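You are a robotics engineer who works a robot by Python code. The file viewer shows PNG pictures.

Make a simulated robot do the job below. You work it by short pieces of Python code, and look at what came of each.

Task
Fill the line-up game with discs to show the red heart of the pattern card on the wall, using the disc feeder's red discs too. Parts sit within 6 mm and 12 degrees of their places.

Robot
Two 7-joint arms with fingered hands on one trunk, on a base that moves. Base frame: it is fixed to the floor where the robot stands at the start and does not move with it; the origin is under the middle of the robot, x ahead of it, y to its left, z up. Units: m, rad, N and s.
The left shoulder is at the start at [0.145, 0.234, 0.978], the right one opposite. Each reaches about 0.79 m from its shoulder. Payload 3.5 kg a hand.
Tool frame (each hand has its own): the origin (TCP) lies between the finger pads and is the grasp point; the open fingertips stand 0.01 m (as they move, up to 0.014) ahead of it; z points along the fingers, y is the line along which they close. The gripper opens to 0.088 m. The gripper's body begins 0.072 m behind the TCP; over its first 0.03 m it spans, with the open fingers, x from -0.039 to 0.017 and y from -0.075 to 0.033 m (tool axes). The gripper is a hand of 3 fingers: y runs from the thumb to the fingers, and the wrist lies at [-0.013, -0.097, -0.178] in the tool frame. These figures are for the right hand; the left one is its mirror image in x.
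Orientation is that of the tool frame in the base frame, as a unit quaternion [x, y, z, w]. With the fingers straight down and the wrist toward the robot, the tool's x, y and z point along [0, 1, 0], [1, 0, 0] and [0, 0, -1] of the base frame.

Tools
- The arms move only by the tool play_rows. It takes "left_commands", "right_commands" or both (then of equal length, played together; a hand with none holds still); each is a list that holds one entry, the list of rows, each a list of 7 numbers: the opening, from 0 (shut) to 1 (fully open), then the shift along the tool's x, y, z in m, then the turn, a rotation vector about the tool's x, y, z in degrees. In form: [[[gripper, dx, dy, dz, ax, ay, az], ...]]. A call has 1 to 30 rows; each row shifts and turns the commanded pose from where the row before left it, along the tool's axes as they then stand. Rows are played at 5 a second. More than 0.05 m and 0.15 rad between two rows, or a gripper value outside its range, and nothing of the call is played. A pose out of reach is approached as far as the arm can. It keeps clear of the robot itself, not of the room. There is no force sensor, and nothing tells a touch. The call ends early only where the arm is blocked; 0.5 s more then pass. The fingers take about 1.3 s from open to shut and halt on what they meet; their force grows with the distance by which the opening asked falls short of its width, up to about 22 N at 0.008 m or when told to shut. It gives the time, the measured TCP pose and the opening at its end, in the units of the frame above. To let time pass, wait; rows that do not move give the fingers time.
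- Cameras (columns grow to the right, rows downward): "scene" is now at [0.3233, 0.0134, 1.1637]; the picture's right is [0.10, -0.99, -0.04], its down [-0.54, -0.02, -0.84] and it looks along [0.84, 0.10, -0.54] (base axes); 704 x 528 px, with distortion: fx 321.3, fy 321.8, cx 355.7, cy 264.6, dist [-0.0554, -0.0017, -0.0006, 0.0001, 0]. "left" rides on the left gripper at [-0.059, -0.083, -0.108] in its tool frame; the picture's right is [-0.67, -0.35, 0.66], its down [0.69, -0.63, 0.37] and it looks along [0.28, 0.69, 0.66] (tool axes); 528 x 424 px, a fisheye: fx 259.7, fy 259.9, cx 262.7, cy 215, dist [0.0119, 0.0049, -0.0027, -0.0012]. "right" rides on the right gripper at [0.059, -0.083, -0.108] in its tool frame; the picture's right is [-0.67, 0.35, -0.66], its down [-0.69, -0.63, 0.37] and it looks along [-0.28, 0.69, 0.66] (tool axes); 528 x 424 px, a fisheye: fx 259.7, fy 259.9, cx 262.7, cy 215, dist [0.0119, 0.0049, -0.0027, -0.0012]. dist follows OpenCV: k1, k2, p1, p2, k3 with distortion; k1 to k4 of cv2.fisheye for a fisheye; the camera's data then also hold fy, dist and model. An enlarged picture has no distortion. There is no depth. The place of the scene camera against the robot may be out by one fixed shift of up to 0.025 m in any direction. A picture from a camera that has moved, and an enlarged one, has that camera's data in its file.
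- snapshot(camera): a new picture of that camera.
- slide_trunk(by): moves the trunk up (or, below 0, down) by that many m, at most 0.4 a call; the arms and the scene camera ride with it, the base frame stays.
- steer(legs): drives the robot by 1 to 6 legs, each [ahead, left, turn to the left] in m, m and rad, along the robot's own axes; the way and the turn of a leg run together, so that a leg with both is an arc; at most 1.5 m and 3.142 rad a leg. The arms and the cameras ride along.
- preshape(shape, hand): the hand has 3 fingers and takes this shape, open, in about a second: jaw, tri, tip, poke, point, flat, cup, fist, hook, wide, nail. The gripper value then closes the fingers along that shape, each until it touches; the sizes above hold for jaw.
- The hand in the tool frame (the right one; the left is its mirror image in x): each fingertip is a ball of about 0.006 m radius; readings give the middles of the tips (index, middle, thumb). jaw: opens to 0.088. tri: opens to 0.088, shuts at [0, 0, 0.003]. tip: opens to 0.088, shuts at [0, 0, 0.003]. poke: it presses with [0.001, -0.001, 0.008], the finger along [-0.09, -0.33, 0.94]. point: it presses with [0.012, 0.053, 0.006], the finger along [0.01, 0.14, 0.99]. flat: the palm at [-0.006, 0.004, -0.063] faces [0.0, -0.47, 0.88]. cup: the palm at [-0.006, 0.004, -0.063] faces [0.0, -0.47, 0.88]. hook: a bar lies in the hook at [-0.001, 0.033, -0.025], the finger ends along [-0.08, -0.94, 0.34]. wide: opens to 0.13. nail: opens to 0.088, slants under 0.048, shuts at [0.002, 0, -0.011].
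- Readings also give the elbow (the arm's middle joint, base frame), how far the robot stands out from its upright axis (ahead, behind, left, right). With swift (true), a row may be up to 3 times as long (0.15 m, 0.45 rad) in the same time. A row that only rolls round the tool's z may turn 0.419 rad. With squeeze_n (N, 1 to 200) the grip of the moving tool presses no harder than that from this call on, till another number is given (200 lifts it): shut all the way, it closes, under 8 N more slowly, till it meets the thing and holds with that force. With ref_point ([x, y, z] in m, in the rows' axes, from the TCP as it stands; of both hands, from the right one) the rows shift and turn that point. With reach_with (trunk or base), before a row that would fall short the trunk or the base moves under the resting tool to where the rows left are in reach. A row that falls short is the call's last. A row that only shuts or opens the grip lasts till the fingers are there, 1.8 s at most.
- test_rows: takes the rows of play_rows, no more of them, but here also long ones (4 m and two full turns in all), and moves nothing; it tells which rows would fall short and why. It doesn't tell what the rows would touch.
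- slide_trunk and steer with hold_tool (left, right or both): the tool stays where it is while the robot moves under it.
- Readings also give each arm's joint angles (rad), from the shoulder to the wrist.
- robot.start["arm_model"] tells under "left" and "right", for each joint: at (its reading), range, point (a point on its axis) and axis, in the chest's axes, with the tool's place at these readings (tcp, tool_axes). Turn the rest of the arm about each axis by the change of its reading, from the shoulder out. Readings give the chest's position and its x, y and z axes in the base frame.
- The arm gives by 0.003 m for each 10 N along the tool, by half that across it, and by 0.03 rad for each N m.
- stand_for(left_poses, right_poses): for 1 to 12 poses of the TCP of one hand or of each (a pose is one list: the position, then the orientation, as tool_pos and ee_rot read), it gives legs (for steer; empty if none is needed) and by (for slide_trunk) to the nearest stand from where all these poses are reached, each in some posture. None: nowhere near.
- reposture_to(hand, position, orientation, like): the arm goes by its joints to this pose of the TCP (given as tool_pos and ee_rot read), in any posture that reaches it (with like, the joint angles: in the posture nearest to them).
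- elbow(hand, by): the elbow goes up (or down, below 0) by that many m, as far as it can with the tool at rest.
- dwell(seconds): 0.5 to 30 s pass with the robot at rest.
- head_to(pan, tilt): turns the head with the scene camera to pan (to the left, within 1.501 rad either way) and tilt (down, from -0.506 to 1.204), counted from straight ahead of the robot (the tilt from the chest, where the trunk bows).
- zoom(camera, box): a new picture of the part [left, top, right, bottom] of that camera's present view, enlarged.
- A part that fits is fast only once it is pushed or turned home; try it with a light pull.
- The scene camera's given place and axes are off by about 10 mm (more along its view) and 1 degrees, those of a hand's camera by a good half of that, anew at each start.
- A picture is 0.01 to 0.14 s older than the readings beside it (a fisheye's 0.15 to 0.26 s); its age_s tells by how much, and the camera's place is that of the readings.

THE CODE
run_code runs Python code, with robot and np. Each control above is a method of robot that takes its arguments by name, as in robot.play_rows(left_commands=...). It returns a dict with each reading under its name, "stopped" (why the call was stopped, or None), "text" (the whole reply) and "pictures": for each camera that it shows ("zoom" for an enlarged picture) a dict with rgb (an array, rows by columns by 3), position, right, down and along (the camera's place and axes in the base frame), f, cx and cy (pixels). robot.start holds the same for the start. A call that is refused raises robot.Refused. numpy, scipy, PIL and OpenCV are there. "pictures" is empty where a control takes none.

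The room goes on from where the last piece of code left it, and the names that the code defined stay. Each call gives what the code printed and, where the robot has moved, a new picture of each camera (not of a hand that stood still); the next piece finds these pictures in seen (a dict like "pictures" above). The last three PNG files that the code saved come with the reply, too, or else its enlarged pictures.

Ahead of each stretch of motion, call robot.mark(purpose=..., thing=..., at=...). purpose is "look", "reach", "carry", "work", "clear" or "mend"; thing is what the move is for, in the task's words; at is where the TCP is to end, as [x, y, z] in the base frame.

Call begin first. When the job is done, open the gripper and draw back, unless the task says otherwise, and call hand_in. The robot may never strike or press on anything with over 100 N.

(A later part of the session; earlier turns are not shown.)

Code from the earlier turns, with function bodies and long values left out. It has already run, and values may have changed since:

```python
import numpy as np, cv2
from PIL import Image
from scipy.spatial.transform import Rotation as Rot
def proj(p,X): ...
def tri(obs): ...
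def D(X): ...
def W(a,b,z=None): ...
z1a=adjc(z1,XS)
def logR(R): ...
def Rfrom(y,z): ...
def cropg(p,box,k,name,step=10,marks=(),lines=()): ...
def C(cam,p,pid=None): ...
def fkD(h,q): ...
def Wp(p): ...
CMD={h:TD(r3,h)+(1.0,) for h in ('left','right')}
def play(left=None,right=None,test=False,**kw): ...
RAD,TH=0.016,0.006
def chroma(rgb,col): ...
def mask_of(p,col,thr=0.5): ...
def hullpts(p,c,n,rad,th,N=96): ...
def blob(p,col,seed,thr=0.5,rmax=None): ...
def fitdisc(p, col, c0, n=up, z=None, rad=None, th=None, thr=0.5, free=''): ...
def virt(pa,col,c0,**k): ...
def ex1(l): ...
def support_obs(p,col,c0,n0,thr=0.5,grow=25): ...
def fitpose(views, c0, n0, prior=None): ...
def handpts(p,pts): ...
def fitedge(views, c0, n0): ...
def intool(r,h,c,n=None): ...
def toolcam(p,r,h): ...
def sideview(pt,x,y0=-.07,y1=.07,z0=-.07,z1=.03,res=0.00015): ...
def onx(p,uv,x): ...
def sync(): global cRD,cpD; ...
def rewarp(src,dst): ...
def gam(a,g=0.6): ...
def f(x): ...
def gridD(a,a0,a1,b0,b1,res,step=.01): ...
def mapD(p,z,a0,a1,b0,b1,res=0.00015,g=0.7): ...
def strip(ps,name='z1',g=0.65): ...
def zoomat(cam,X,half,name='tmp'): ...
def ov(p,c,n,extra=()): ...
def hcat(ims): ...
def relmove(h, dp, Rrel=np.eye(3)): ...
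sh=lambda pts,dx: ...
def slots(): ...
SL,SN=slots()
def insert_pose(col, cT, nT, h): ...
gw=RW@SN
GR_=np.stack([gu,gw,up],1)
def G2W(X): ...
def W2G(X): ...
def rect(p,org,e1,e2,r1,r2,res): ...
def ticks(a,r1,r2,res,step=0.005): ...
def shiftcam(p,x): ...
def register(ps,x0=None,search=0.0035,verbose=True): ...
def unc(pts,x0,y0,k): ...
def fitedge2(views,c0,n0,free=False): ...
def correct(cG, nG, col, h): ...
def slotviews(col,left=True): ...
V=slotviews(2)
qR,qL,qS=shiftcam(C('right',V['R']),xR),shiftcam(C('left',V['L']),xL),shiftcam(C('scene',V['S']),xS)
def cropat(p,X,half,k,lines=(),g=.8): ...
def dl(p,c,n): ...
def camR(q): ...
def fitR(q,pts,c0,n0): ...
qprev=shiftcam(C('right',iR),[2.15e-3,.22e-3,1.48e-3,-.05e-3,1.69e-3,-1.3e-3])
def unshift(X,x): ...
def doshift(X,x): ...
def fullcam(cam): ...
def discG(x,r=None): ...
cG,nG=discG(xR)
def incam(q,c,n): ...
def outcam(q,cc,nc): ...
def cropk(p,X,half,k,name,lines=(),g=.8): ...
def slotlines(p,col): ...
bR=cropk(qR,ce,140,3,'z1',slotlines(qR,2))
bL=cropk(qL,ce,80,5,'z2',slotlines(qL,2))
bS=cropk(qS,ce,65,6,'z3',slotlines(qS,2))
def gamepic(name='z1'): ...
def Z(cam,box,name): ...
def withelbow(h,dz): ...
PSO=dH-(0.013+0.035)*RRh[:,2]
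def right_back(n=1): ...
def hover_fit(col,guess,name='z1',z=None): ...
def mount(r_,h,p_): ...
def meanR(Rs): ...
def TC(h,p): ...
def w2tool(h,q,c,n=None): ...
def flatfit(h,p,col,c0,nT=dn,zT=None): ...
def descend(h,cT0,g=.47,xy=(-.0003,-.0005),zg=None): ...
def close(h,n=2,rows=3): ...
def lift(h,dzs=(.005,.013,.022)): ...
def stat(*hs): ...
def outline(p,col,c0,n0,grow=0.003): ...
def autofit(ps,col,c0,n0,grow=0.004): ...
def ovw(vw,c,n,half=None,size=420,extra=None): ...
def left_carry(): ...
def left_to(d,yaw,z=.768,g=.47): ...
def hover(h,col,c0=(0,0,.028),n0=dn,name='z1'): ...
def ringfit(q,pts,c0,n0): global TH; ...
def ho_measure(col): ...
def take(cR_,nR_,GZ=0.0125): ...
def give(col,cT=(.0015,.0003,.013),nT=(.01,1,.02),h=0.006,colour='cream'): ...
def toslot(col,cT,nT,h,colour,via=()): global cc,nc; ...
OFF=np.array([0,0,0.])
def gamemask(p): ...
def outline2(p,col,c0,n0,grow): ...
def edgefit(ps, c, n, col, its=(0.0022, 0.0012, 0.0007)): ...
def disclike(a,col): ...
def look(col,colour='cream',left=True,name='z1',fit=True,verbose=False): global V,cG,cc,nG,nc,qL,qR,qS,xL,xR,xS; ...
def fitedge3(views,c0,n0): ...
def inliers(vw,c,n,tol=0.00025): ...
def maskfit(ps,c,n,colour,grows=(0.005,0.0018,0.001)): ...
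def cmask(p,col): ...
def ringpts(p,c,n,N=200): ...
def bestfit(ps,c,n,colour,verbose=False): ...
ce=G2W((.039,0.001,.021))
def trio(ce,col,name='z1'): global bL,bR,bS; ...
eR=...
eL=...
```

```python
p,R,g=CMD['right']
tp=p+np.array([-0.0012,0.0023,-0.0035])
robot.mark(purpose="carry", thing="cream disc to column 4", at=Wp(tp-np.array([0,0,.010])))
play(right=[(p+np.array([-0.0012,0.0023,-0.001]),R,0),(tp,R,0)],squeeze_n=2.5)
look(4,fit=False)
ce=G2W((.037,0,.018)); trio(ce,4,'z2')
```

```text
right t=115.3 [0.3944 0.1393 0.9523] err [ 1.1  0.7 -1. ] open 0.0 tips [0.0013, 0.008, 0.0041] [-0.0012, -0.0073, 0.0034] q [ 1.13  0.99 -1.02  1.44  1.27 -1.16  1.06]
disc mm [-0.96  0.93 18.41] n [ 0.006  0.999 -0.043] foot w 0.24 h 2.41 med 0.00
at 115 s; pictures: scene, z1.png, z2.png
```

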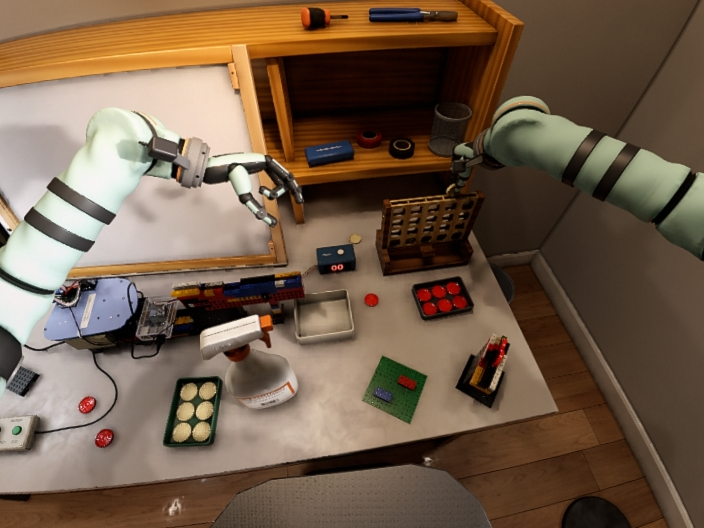

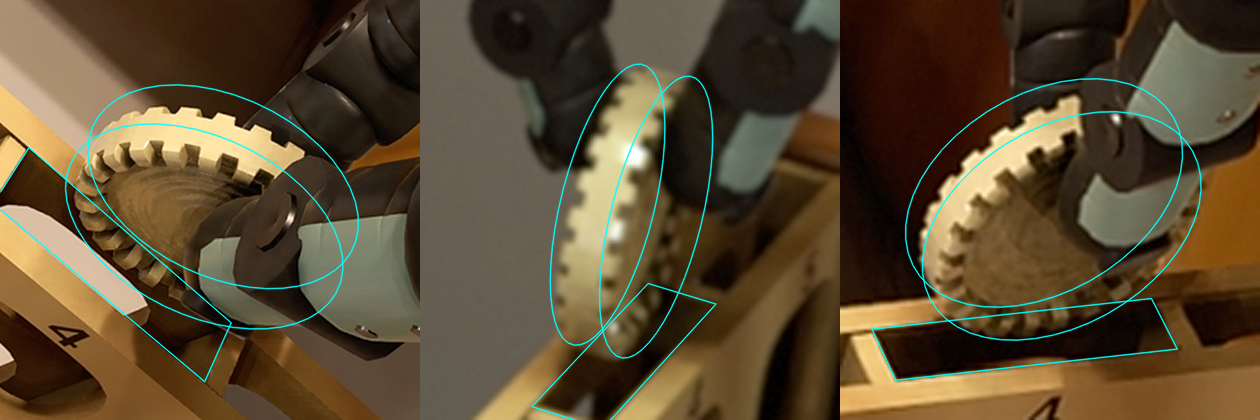

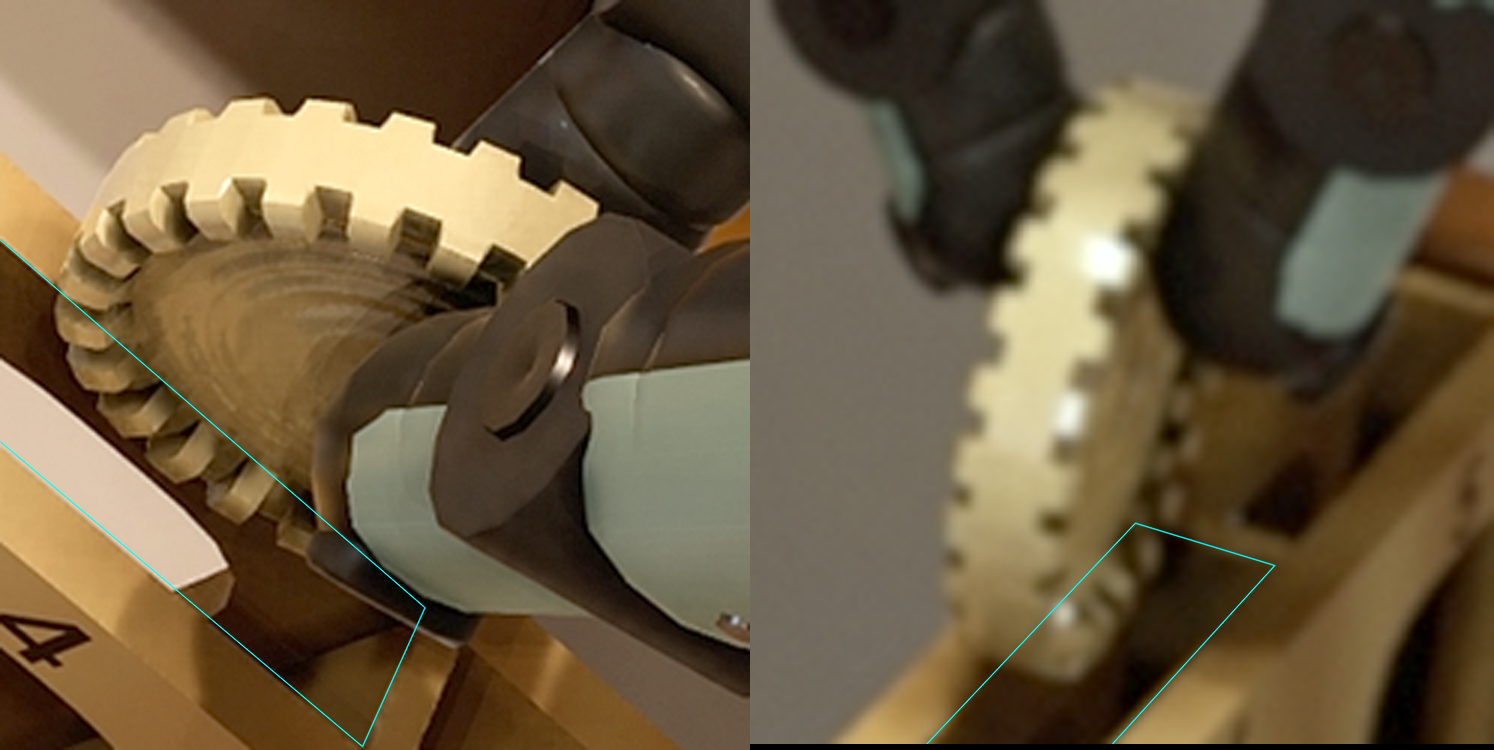

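```python
pR=[(130,165),(175,130),(235,100),(270,98),(345,103),(395,115),(432,120),(490,142),(518,155),(560,182),(598,208),(85,225),(63,275),(56,320),(68,375),(100,412),(150,465),(215,510),(243,520),(290,548)]
pL=[(1130,80),(1100,95),(1065,125),(1035,185),(1008,245),(988,310),(968,395),(955,460),(946,520),(946,590),(955,635),(1000,672),(1060,682),(1100,665),(1130,625),(1160,560),(1188,490),(1195,100)]
vw=[(qR,unc(pR,*bR)),(qL,unc(sh(pL,750),*bL))]
c,n,_,_,e=fitedge2(vw,ce,gw)
cG,nG=W2G(c),n@GR_
print(cG*1e3,nG,e,'foot w',(cG[1]+RAD*nG[2])*1e3,'h',(cG[2]-RAD)*1e3)
cc,nc=incam(qR,c,n); print(outcam(TC('right',V['R']),cc,nc))
Image.fromarray(hcat(ovw(vw+[(qS,[])],c,n,extra=lambda p:slotlines(p,4),size=500))).save('z1.png')
```

```text
[38.2702  2.1594 16.5509] [-0.0804  0.9957  0.0453] 1.300988283403735 foot w 2.883486394442775 h 0.5509277469558788
(array([0.0004, 0.0028, 0.0147]), array([ 0.0904,  0.9956, -0.0262]))
at 115 s; pictures: z1.png
```

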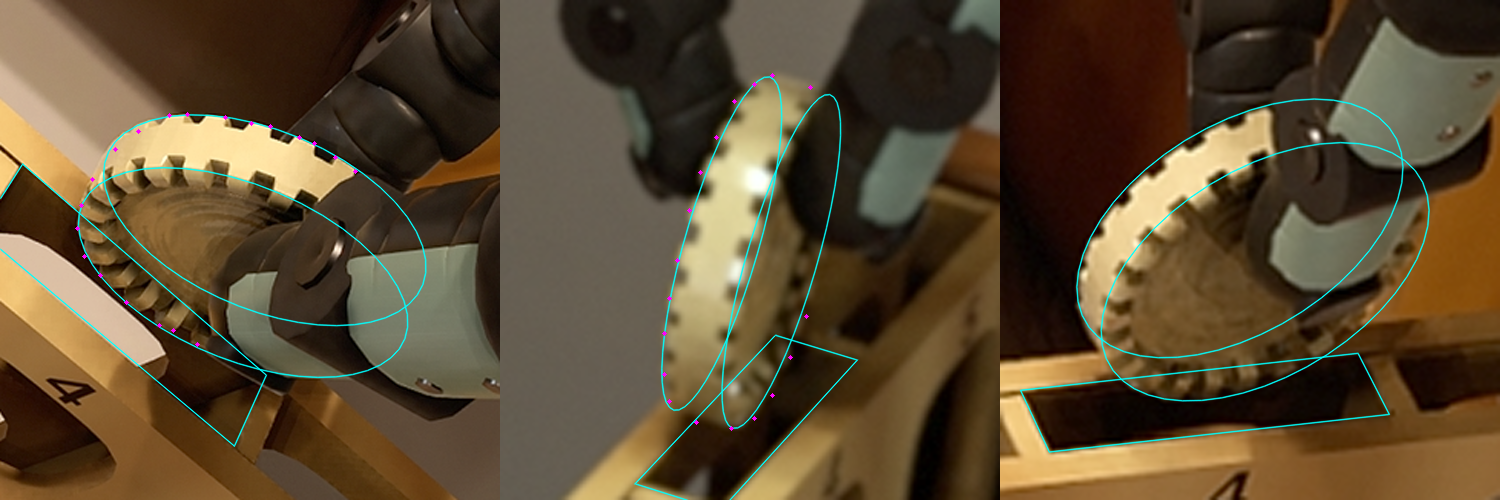

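```python
p,R,g=CMD['right']
tp,tR=correct(cG,nG*[.8,1,.6],4,0.0012); print(tp-p,logR(tR@R.T))
tp=tp+np.array([-0.0003,0,0])
play(right=[(p+(tp-p)*.5+[0,0,.001],Rot.from_matrix([R,tR]).mean().as_matrix(),0),(tp,tR,0)],squeeze_n=2)
look(4,fit=False)
ce=G2W((.037,0,.018)); trio(ce,4,'z2')
```

```text
[-0.0016  0.0014  0.0007] [ 0.0001  0.0272 -0.0645]
right t=116.5 [0.3911 0.14   0.9533] err [-0.3 -0.1 -0.7] open 0.0 tips [0.0016, 0.0091, 0.004] [-0.0012, -0.0073, 0.0034] q [ 1.15  0.98 -1.03  1.44  1.28 -1.23  1.16]
disc mm [ 0.63 -0.   16.94] n [-0.016  1.     0.021] foot w 0.34 h 0.94 med 0.00
at 116 s; pictures: scene, right, z1.png, z2.png
```

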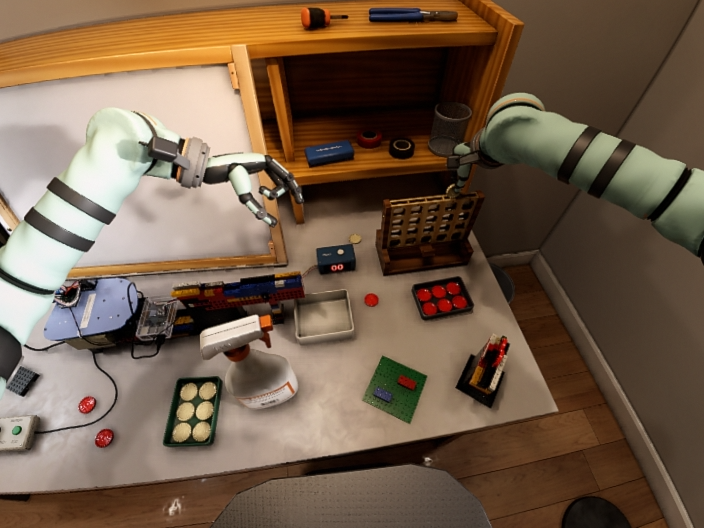

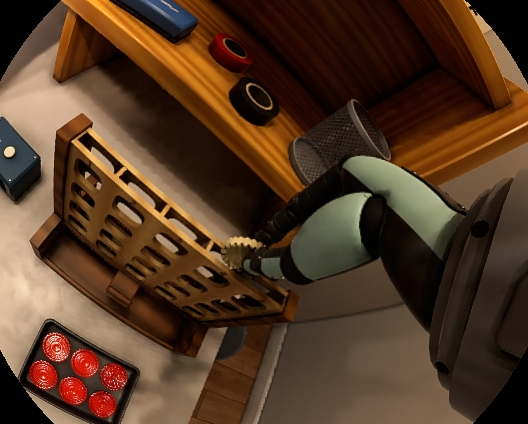

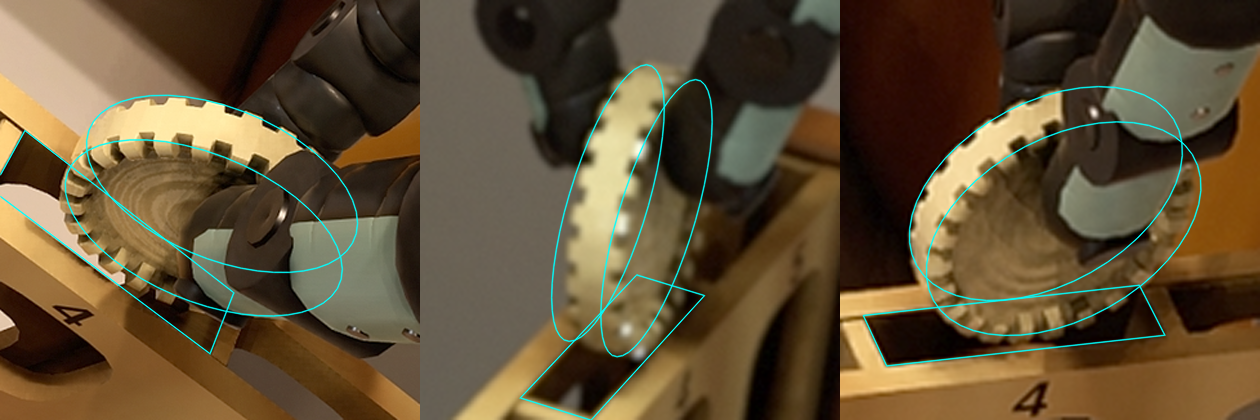

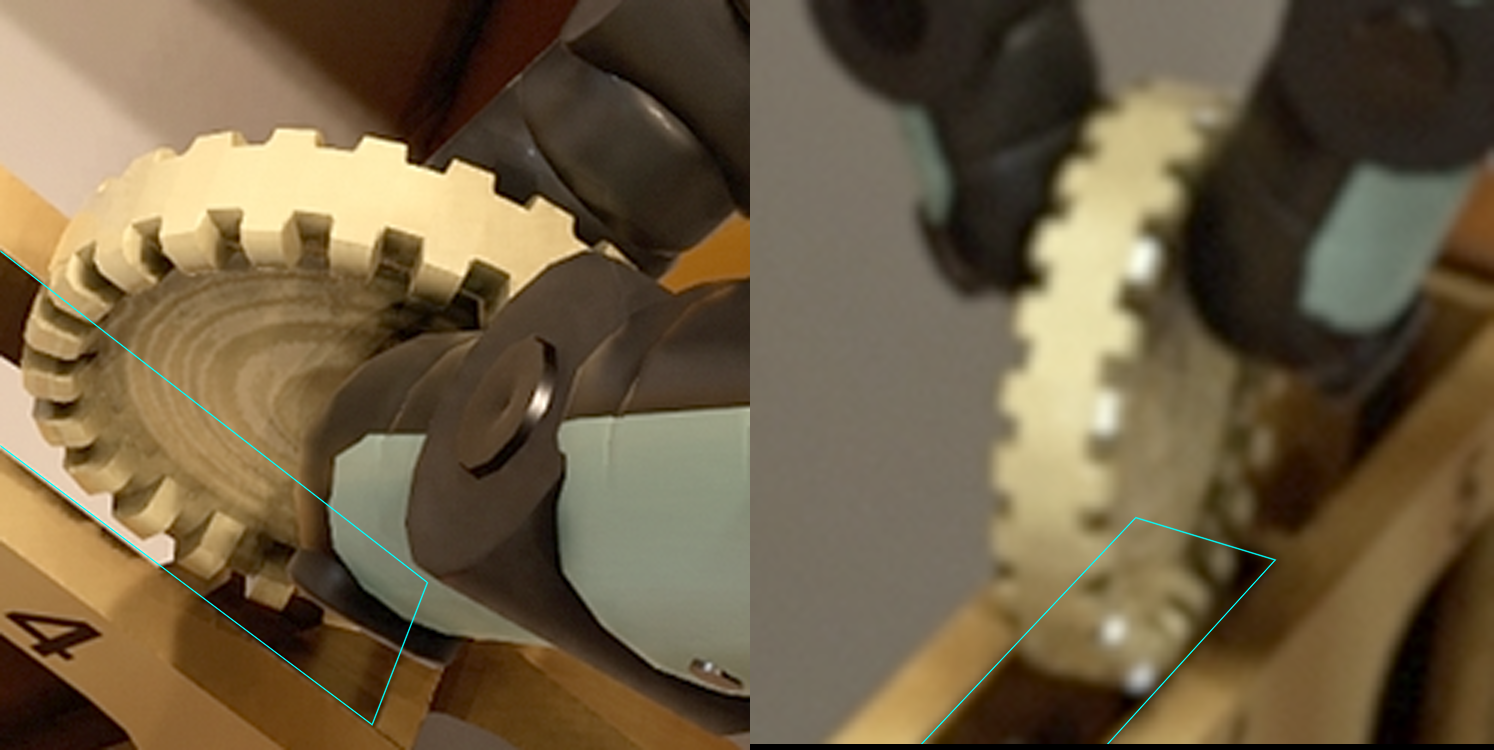

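```python
pR=[(100,185),(160,147),(197,137),(235,131),(275,129),(318,129),(362,136),(405,142),(455,158),(493,172),(535,196),(572,213),(55,255),(28,320),(24,380),(36,428),(68,475),(115,520),(145,540),(180,563),(210,582),(250,598),(283,610)]
pL=[(1150,82),(1115,97),(1085,130),(1055,180),(1032,245),(1015,318),(1000,385),(992,450),(992,515),(992,578),(1003,625),(1030,660),(1090,683),(1140,693),(1185,650),(1220,590),(1250,520),(1268,440),(1230,100)]
vw=[(qR,unc(pR,*bR)),(qL,unc(sh(pL,750),*bL))]
c,n,_,_,e=fitedge2(vw,ce,gw)
cG,nG=W2G(c),n@GR_
print(cG*1e3,nG,e,'foot w',(cG[1]+RAD*nG[2])*1e3,'h',(cG[2]-RAD)*1e3)
cc,nc=incam(qR,c,n); print(outcam(TC('right',V['R']),cc,nc))
Image.fromarray(hcat(ovw(vw+[(qS,[])],c,n,extra=lambda p:slotlines(p,4),size=500))).save('z1.png')
```

```text
[37.2176 -0.9612 17.4622] [-0.0526  0.997  -0.0569] 0.6338912334557933 foot w -1.8711215194894033 h 1.462248974590477
(array([0.0007, 0.0018, 0.0142]), array([0.1267, 0.9906, 0.0522]))
at 116 s; pictures: z1.png
```

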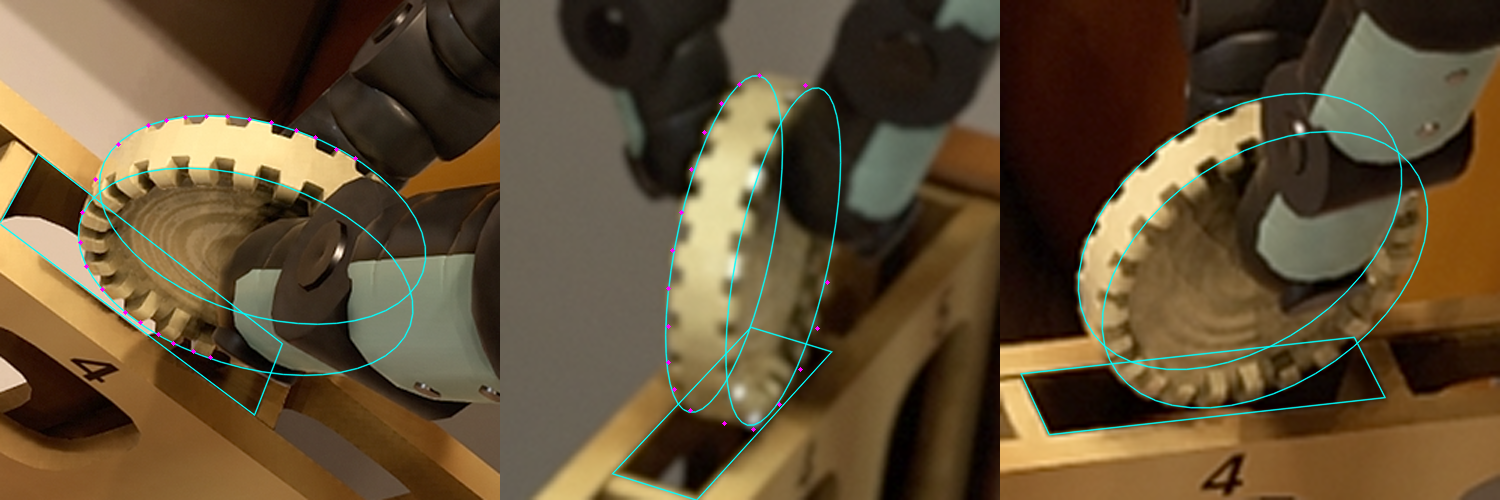

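```python
p,R,g=CMD['right']
play(right=[(p+np.array([.0017,0,0]),R,0),(p+np.array([.0017,0,-.002]),R,0),(p+np.array([.0017,0,-.0045]),R,0)],squeeze_n=2)
look(4,fit=False)
ce=G2W((.037,0,.014)); trio(ce,4,'z2')
```

```text
right t=117.4 [0.3926 0.1391 0.9497] err [-0.6 -0.9  0.2] open 0.0 tips [0.0016, 0.0091, 0.004] [-0.0012, -0.0073, 0.0034] q [ 1.15  0.97 -1.04  1.43  1.27 -1.22  1.16]
disc mm [-0.99  0.15 14.46] n [-0.052  0.997 -0.06 ] foot w -0.81 h -1.54 med 0.00
at 117 s; pictures: scene, right, z1.png, z2.png
```

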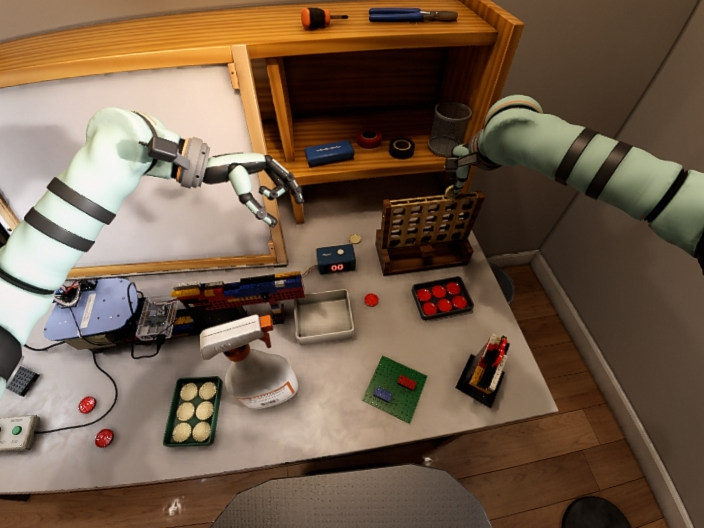

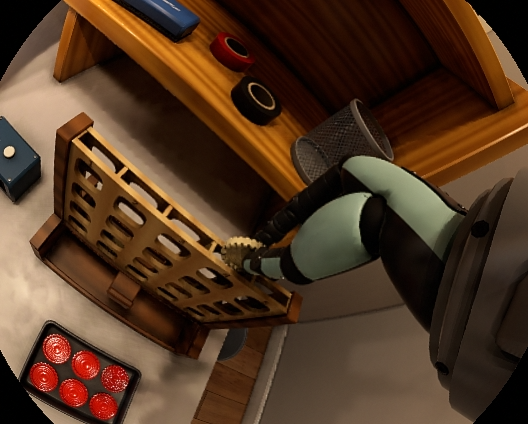

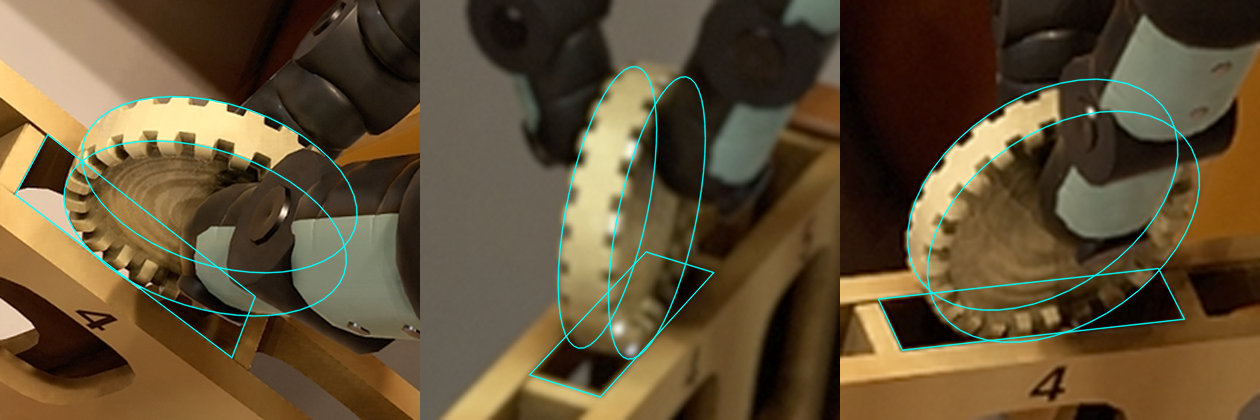

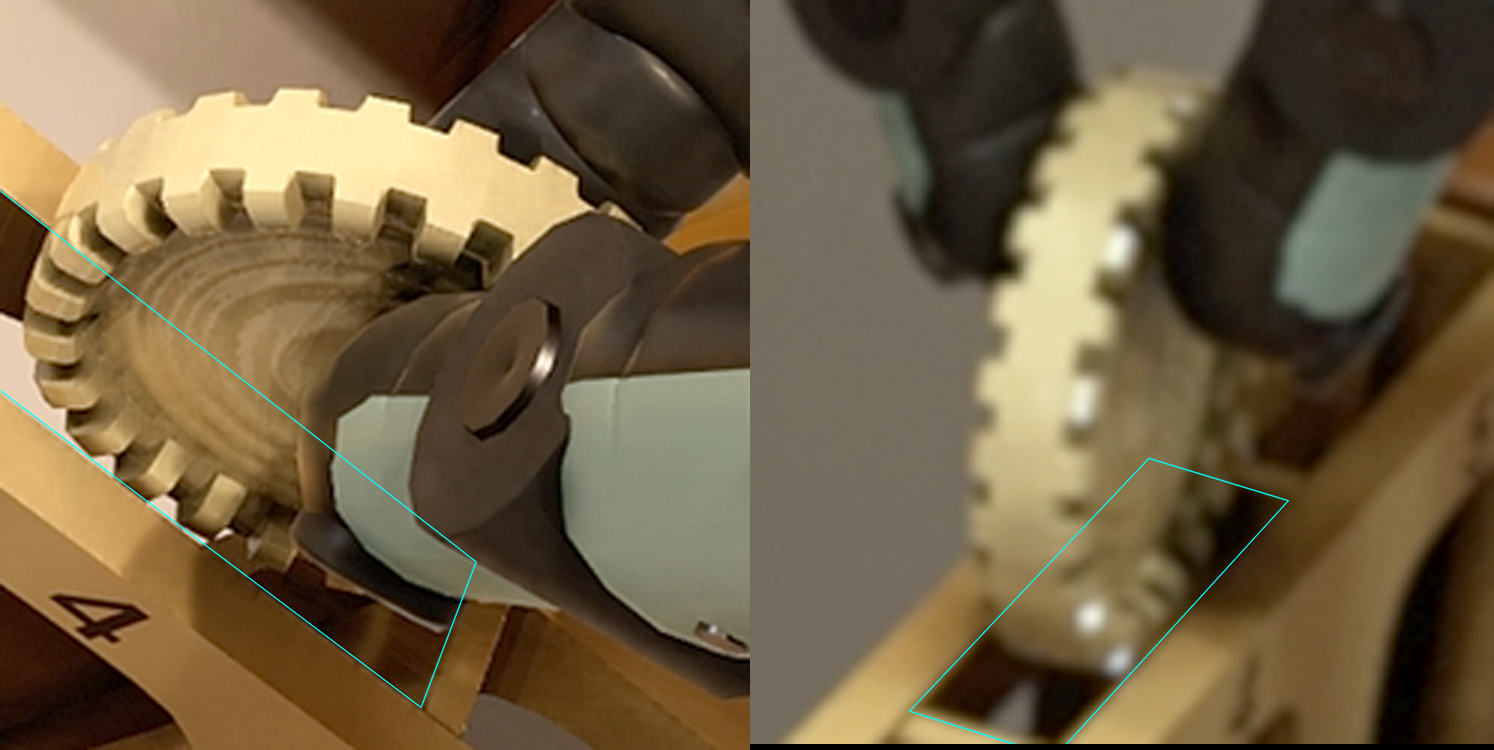

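```python
p,R,g=CMD['right']
play(right=[(p+np.array([0,-.0004,-.004]),R,0),(p+np.array([0,-.0007,-.008]),R,0),(p+np.array([0,-.0007,-.011]),R,0)],squeeze_n=2)
look(4,fit=False)
```

```text
right t=118.4 [0.3934 0.1395 0.9376] err [ 0.2  0.2 -0.9] open 0.0 tips [0.0, 0.0078, 0.0045] [-0.0001, -0.0071, 0.0033] q [ 1.14  0.96 -1.07  1.41  1.25 -1.18  1.15]
disc mm [-0.56  0.25  3.19] n [-0.052  0.997 -0.059] foot w -0.69 h -12.81 med 0.00
at 118 s; pictures: scene, right, z1.png
```

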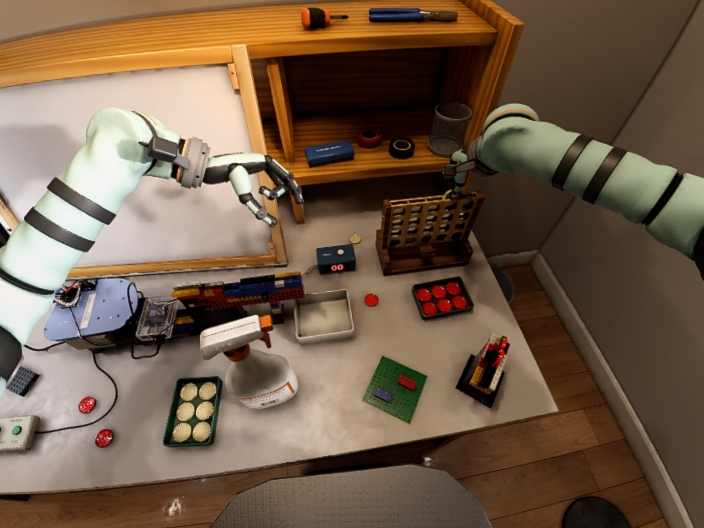

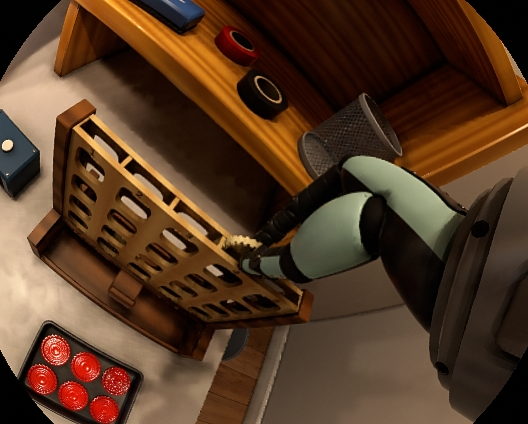

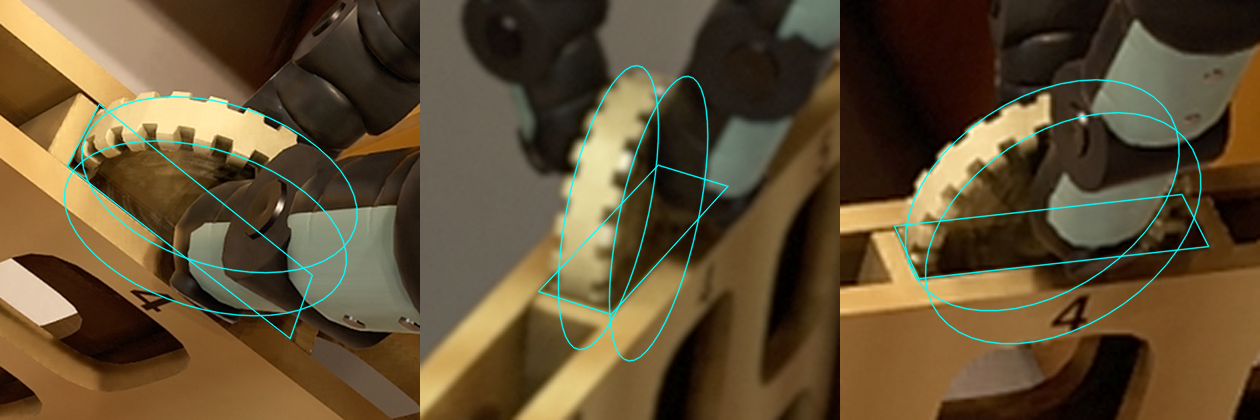

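```python
print('CMD at insertion',CMD['right'][0],'minus slot',CMD['right'][0]-SL[3], logR(CMD['right'][1]@Rfrom(SN,(0,0,-1)).T))
p,R,g=CMD['right']
robot.mark(purpose="clear", thing="cream disc in column 4", at=Wp(p+np.array([-.004,0,.03])))
play(right=[(p,R,.26),(p+np.array([0,0,.008]),R,.26),(p+np.array([-.004,0,.03]),R,.26)])
gamepic('z1')
zf1=zoomat('scene',W(.075,.15,.84),44,'z2')
```

```text
CMD at insertion [0.3931 0.1393 0.9385] minus slot [-0.002   0.0015  0.0167] [-0.0007  0.0072 -0.0745]
right t=120.5 [0.3894 0.1402 0.9701] err [0.3 0.9 1.6] open 0.0244 tips [0.0, 0.0184, 0.0032] [-0.0007, -0.0171, 0.0024] q [ 1.18  1.   -1.05  1.47  1.32 -1.26  1.18]
at 121 s; pictures: scene, right, z1.png, z2.png
```

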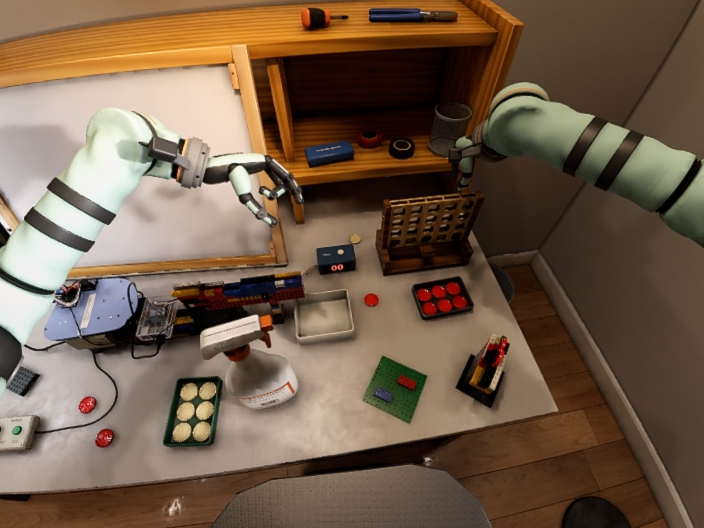

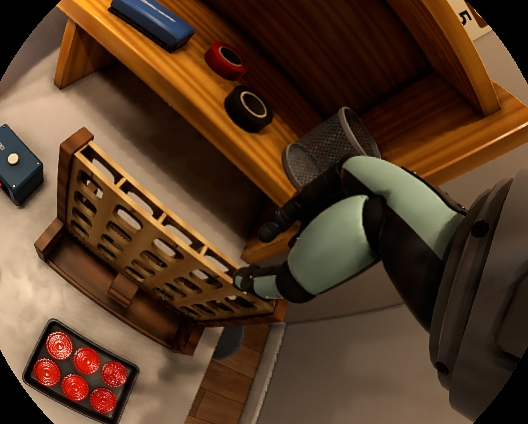

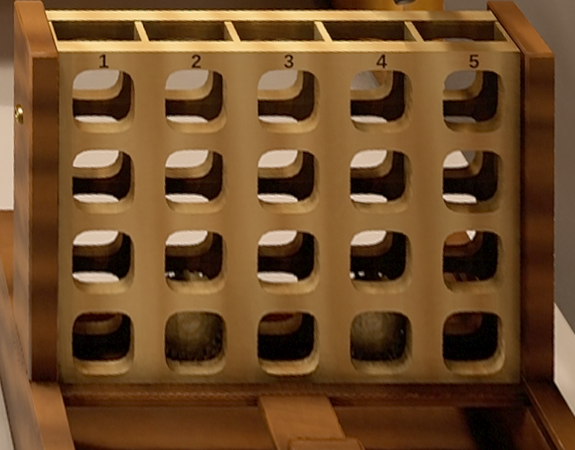

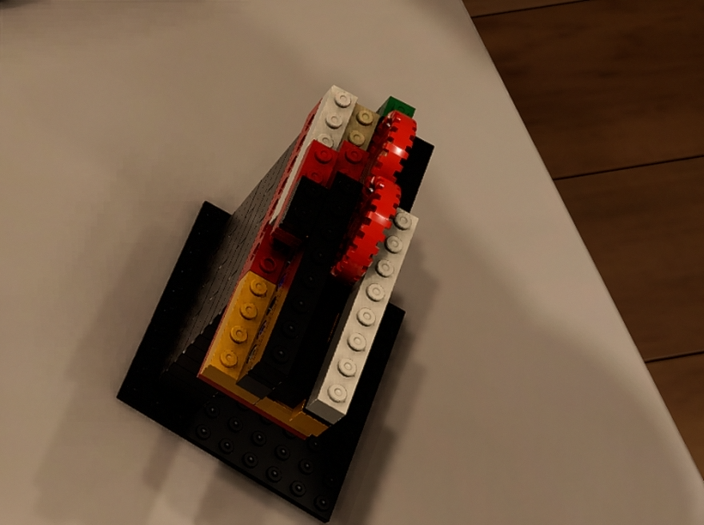

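```python
Xf=W(.075,.15,.84)
ims=[]
for k,v in list(globals().items()):
    if isinstance(v,dict) and 'rgb' in v and 'position' in v:
        try:
            uv=proj(v,Xf); h_,w_=v['rgb'].shape[:2]
            d_=(Xf-np.array(v['position']))
            if 0<uv[0]<w_ and 0<uv[1]<h_ and d_@np.array(v['along'])>0 and v['f']>600: print(k,np.round(D(v['position']),3),round(v['f']),np.round(uv),v['rgb'].shape)
        except Exception as e: pass
Image.fromarray(cv2.resize(gam(zf1['rgb'],.7)[40:500,150:500],None,fx=2.2,fy=2.2,interpolation=cv2.INTER_CUBIC)).save('z1.png')
```

```text
z1 [-0.352  0.929  1.334] 960 [484. 423.] (528, 528, 3)
z2 [-0.423  1.242  1.489] 1352 [512. 270.] (525, 704, 3)
z1a [-0.277  1.14   1.212] 2536 [327. 195.] (525, 704, 3)
zf [-0.084  0.417  1.366] 1834 [357. 169.] (525, 704, 3)
zfa [-0.069  0.408  1.37 ] 1834 [370. 219.] (525, 704, 3)
zf1 [-0.083  0.415  1.368] 1817 [328. 206.] (525, 704, 3)
at 121 s; pictures: z1.png
```

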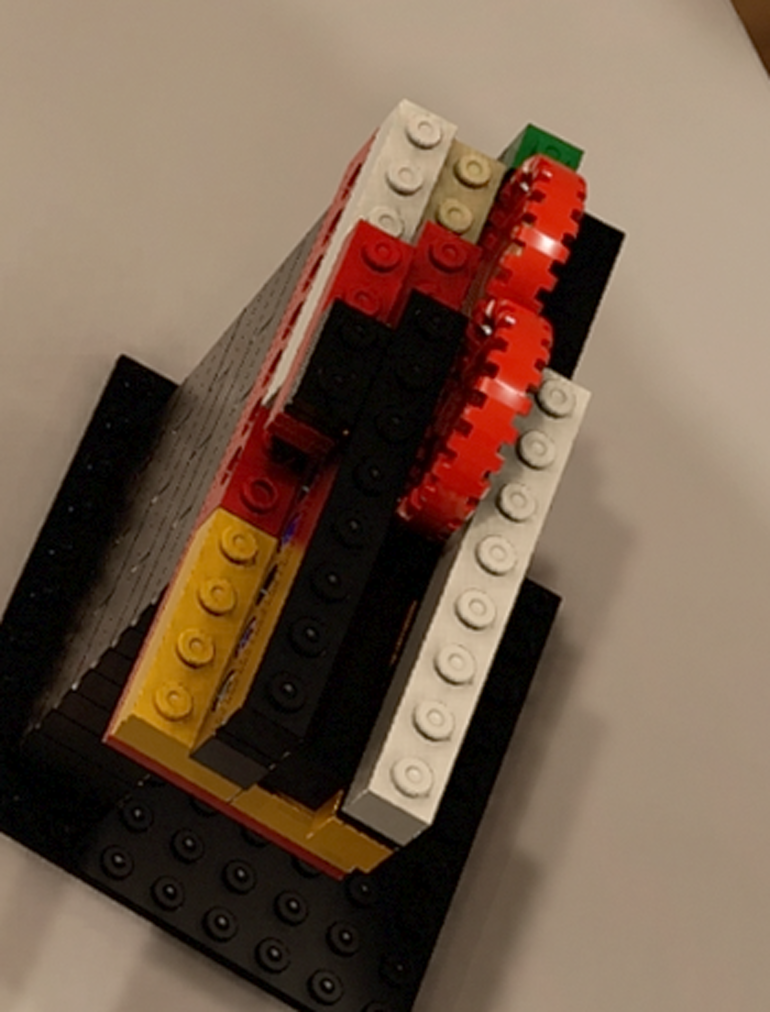

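```python
pl0=robot.snapshot(camera='left')['pictures']['left']
print(proj(C('left',pl0),Xf))
Image.fromarray(gam(pl0['rgb'],.8)).save('z1.png')
Image.fromarray(gam(z1a['rgb'],.7)).save('z2.png')
zfl=zoomat('left',Xf,44); Image.fromarray(cv2.resize(gam(zfl['rgb'],.7),None,fx=1.6,fy=1.6,interpolation=cv2.INTER_CUBIC)).save('z3.png')
```

```text
[410.7926 255.7886]
at 121 s; pictures: z1.png, z2.png, z3.png
```

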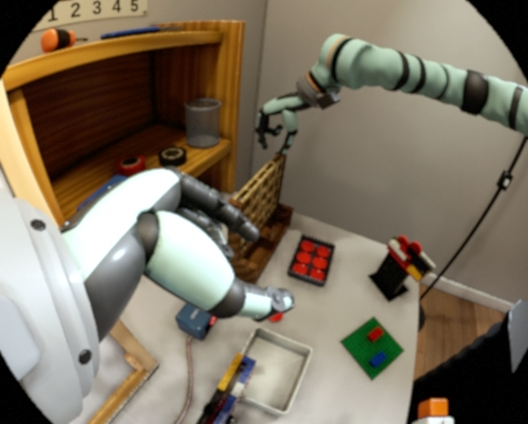

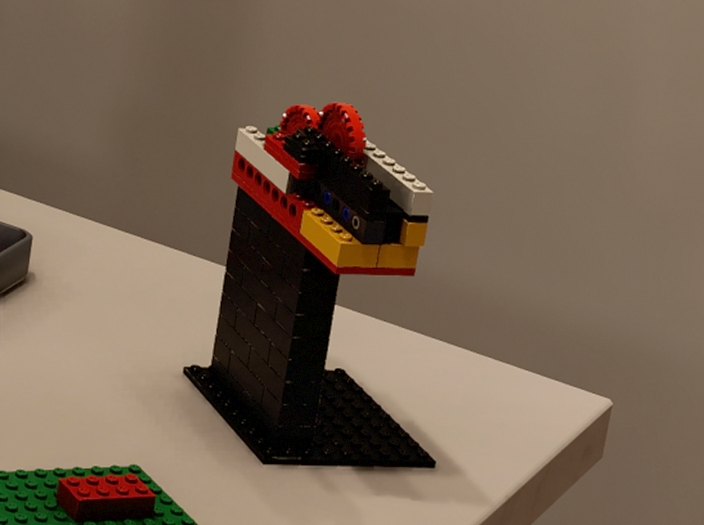

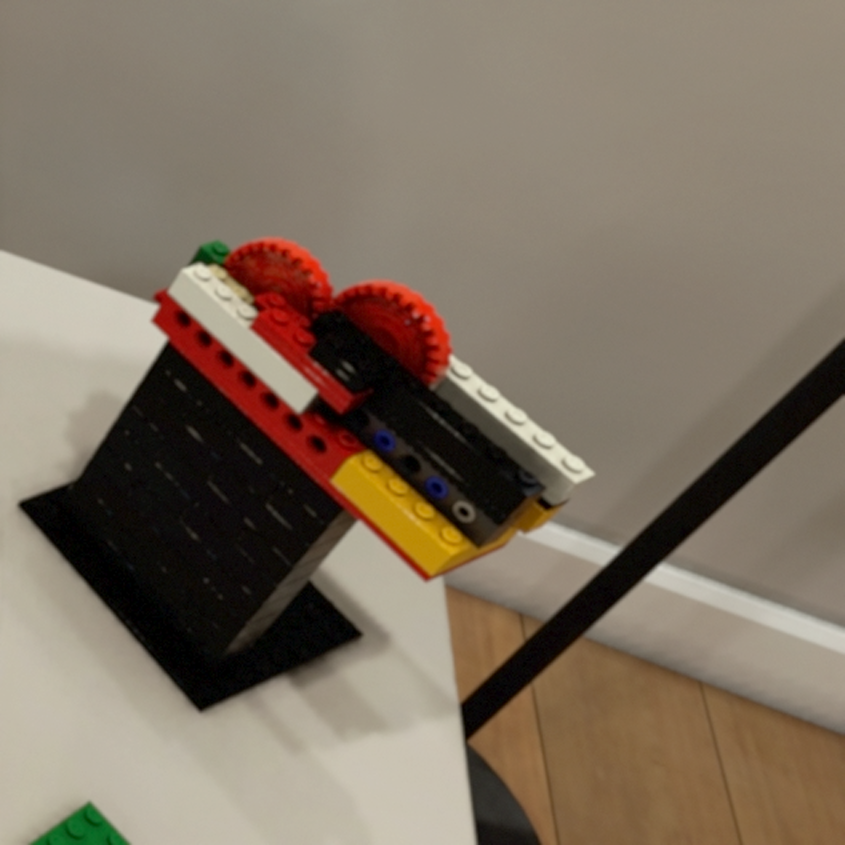

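```python
A=cropg(dict(rgb=gam(z1a['rgb'],.6)),(220,85,450,290),4,None)
Image.fromarray(A).save('z1.png')
B=cropg(dict(rgb=gam(zfl['rgb'],.6)),(80,130,390,380),4,None)
Image.fromarray(B).save('z2.png')
Cc=cropg(dict(rgb=gam(zf1['rgb'],.55)),(270,70,440,300),4,None)
Image.fromarray(Cc).save('z3.png')
```

```text
at 121 s; pictures: z1.png, z2.png, z3.png
```

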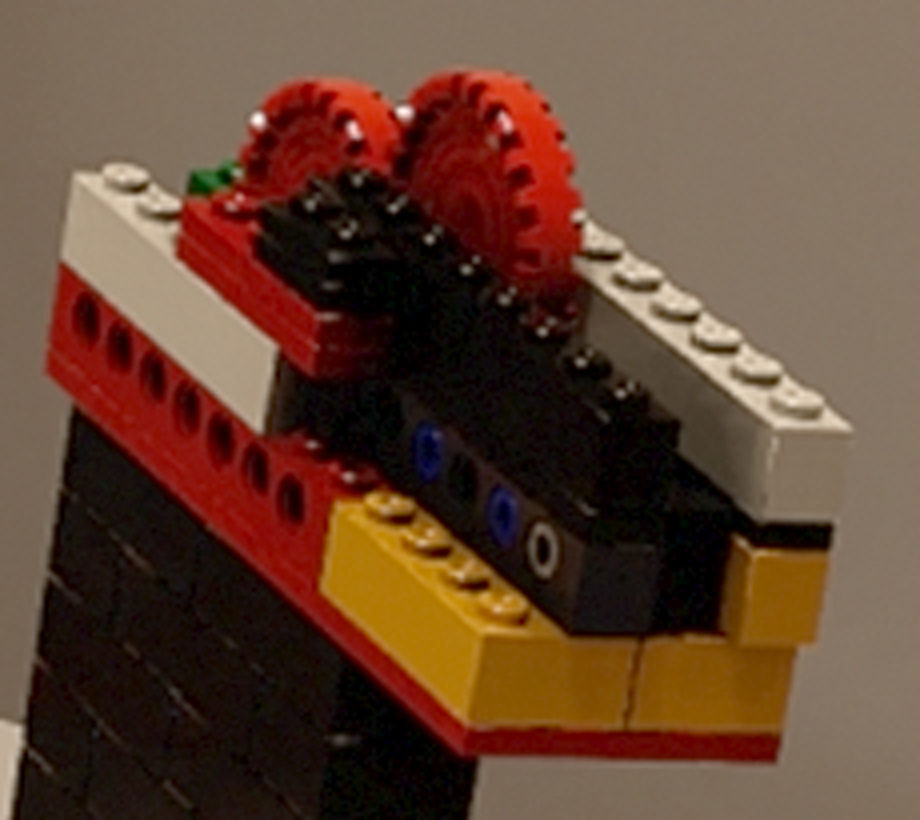

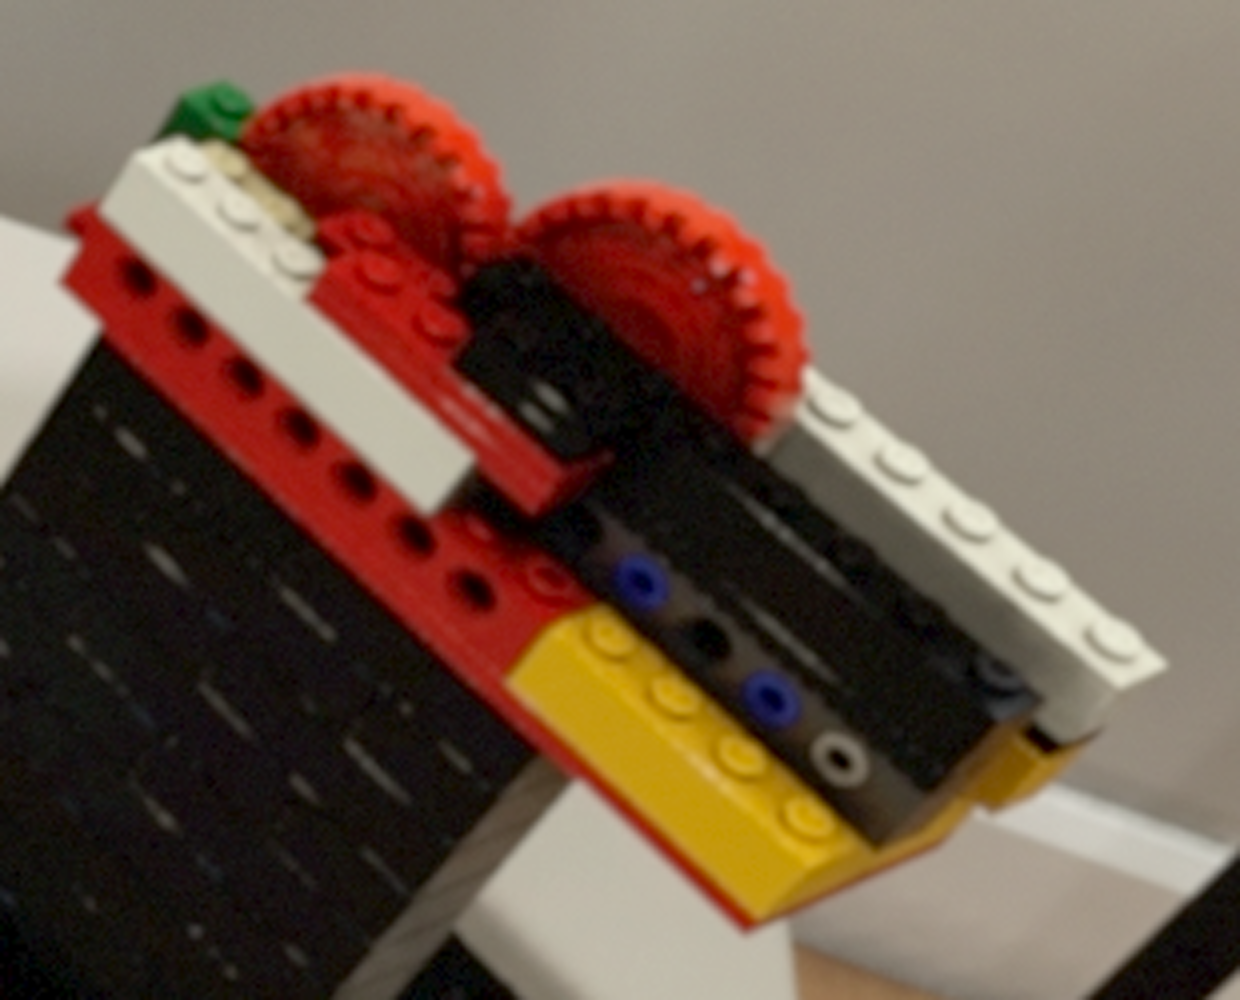

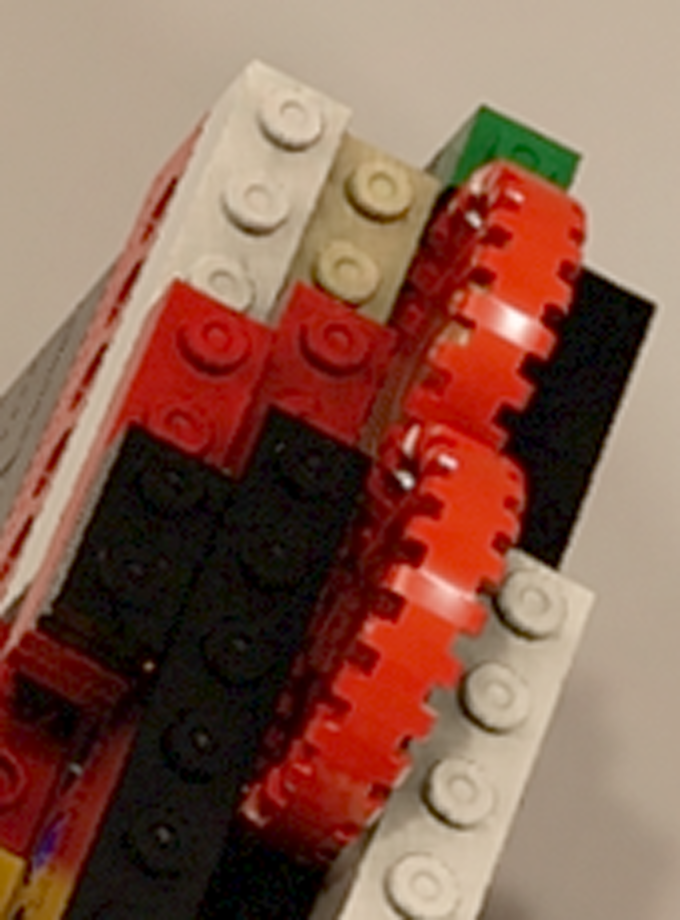

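```python
pS_=C('scene',zf1); pL_=C('left',zfl)
uS=lambda pts:unc(pts,270,70,4); uS2=lambda pts:unc(pts,150,40,2.2); uL=lambda pts:unc(pts,80,130,4)
ws=[]
for s_,l_ in zip([(411,775),(434,718),(455,663),(476,608),(497,553),(345,785),(430,822),(289,692),(174,697),(196,646),(217,595),(239,543),(423,130),(404,175),(552,153)],[(1113,637),(1040,577),(968,517),(898,460),(832,403),(1115,688),(1168,665),(997,675),(810,815),(740,752),(675,693),(610,635),(187,162),(238,210),(228,103)]):
    o=tri([(pS_,uS2([s_])[0]),(pL_,uL([l_])[0])]); X_=o[0] if isinstance(o,tuple) else o
    ws.append(D(X_)); print(np.round(D(X_),4), o[1] if isinstance(o,tuple) else '')
```

```text
[0.0349 0.1774 0.861 ] [0.0002, 0.0002]
[0.0408 0.1719 0.8608] [0.0001, 0.0001]
[0.0469 0.1664 0.8607] [0.0002, 0.0002]
[0.0529 0.1609 0.8606] [0.0001, 0.0001]
[0.059  0.1555 0.8608] [0.0, 0.0]
[0.0354 0.1854 0.8608] [0.0007, 0.0007]
[0.0293 0.1771 0.8599] [0.0, 0.0]
[0.0466 0.1884 0.8605] [0.0, 0.0]
[0.0533 0.1938 0.8387] [0.0001, 0.0001]
[0.0593 0.1882 0.8384] [0.0003, 0.0003]
[0.0652 0.1829 0.8383] [0.0003, 0.0003]
[0.0713 0.1774 0.8382] [0.0002, 0.0002]
[0.1193 0.1345 0.8475] [0.0002, 0.0002]
[0.1135 0.1397 0.8472] [0.0002, 0.0002]
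[0.1139 0.1171 0.8448] [0.0005, 0.0005]
at 121 s; pictures: none, as the robot has not moved
```

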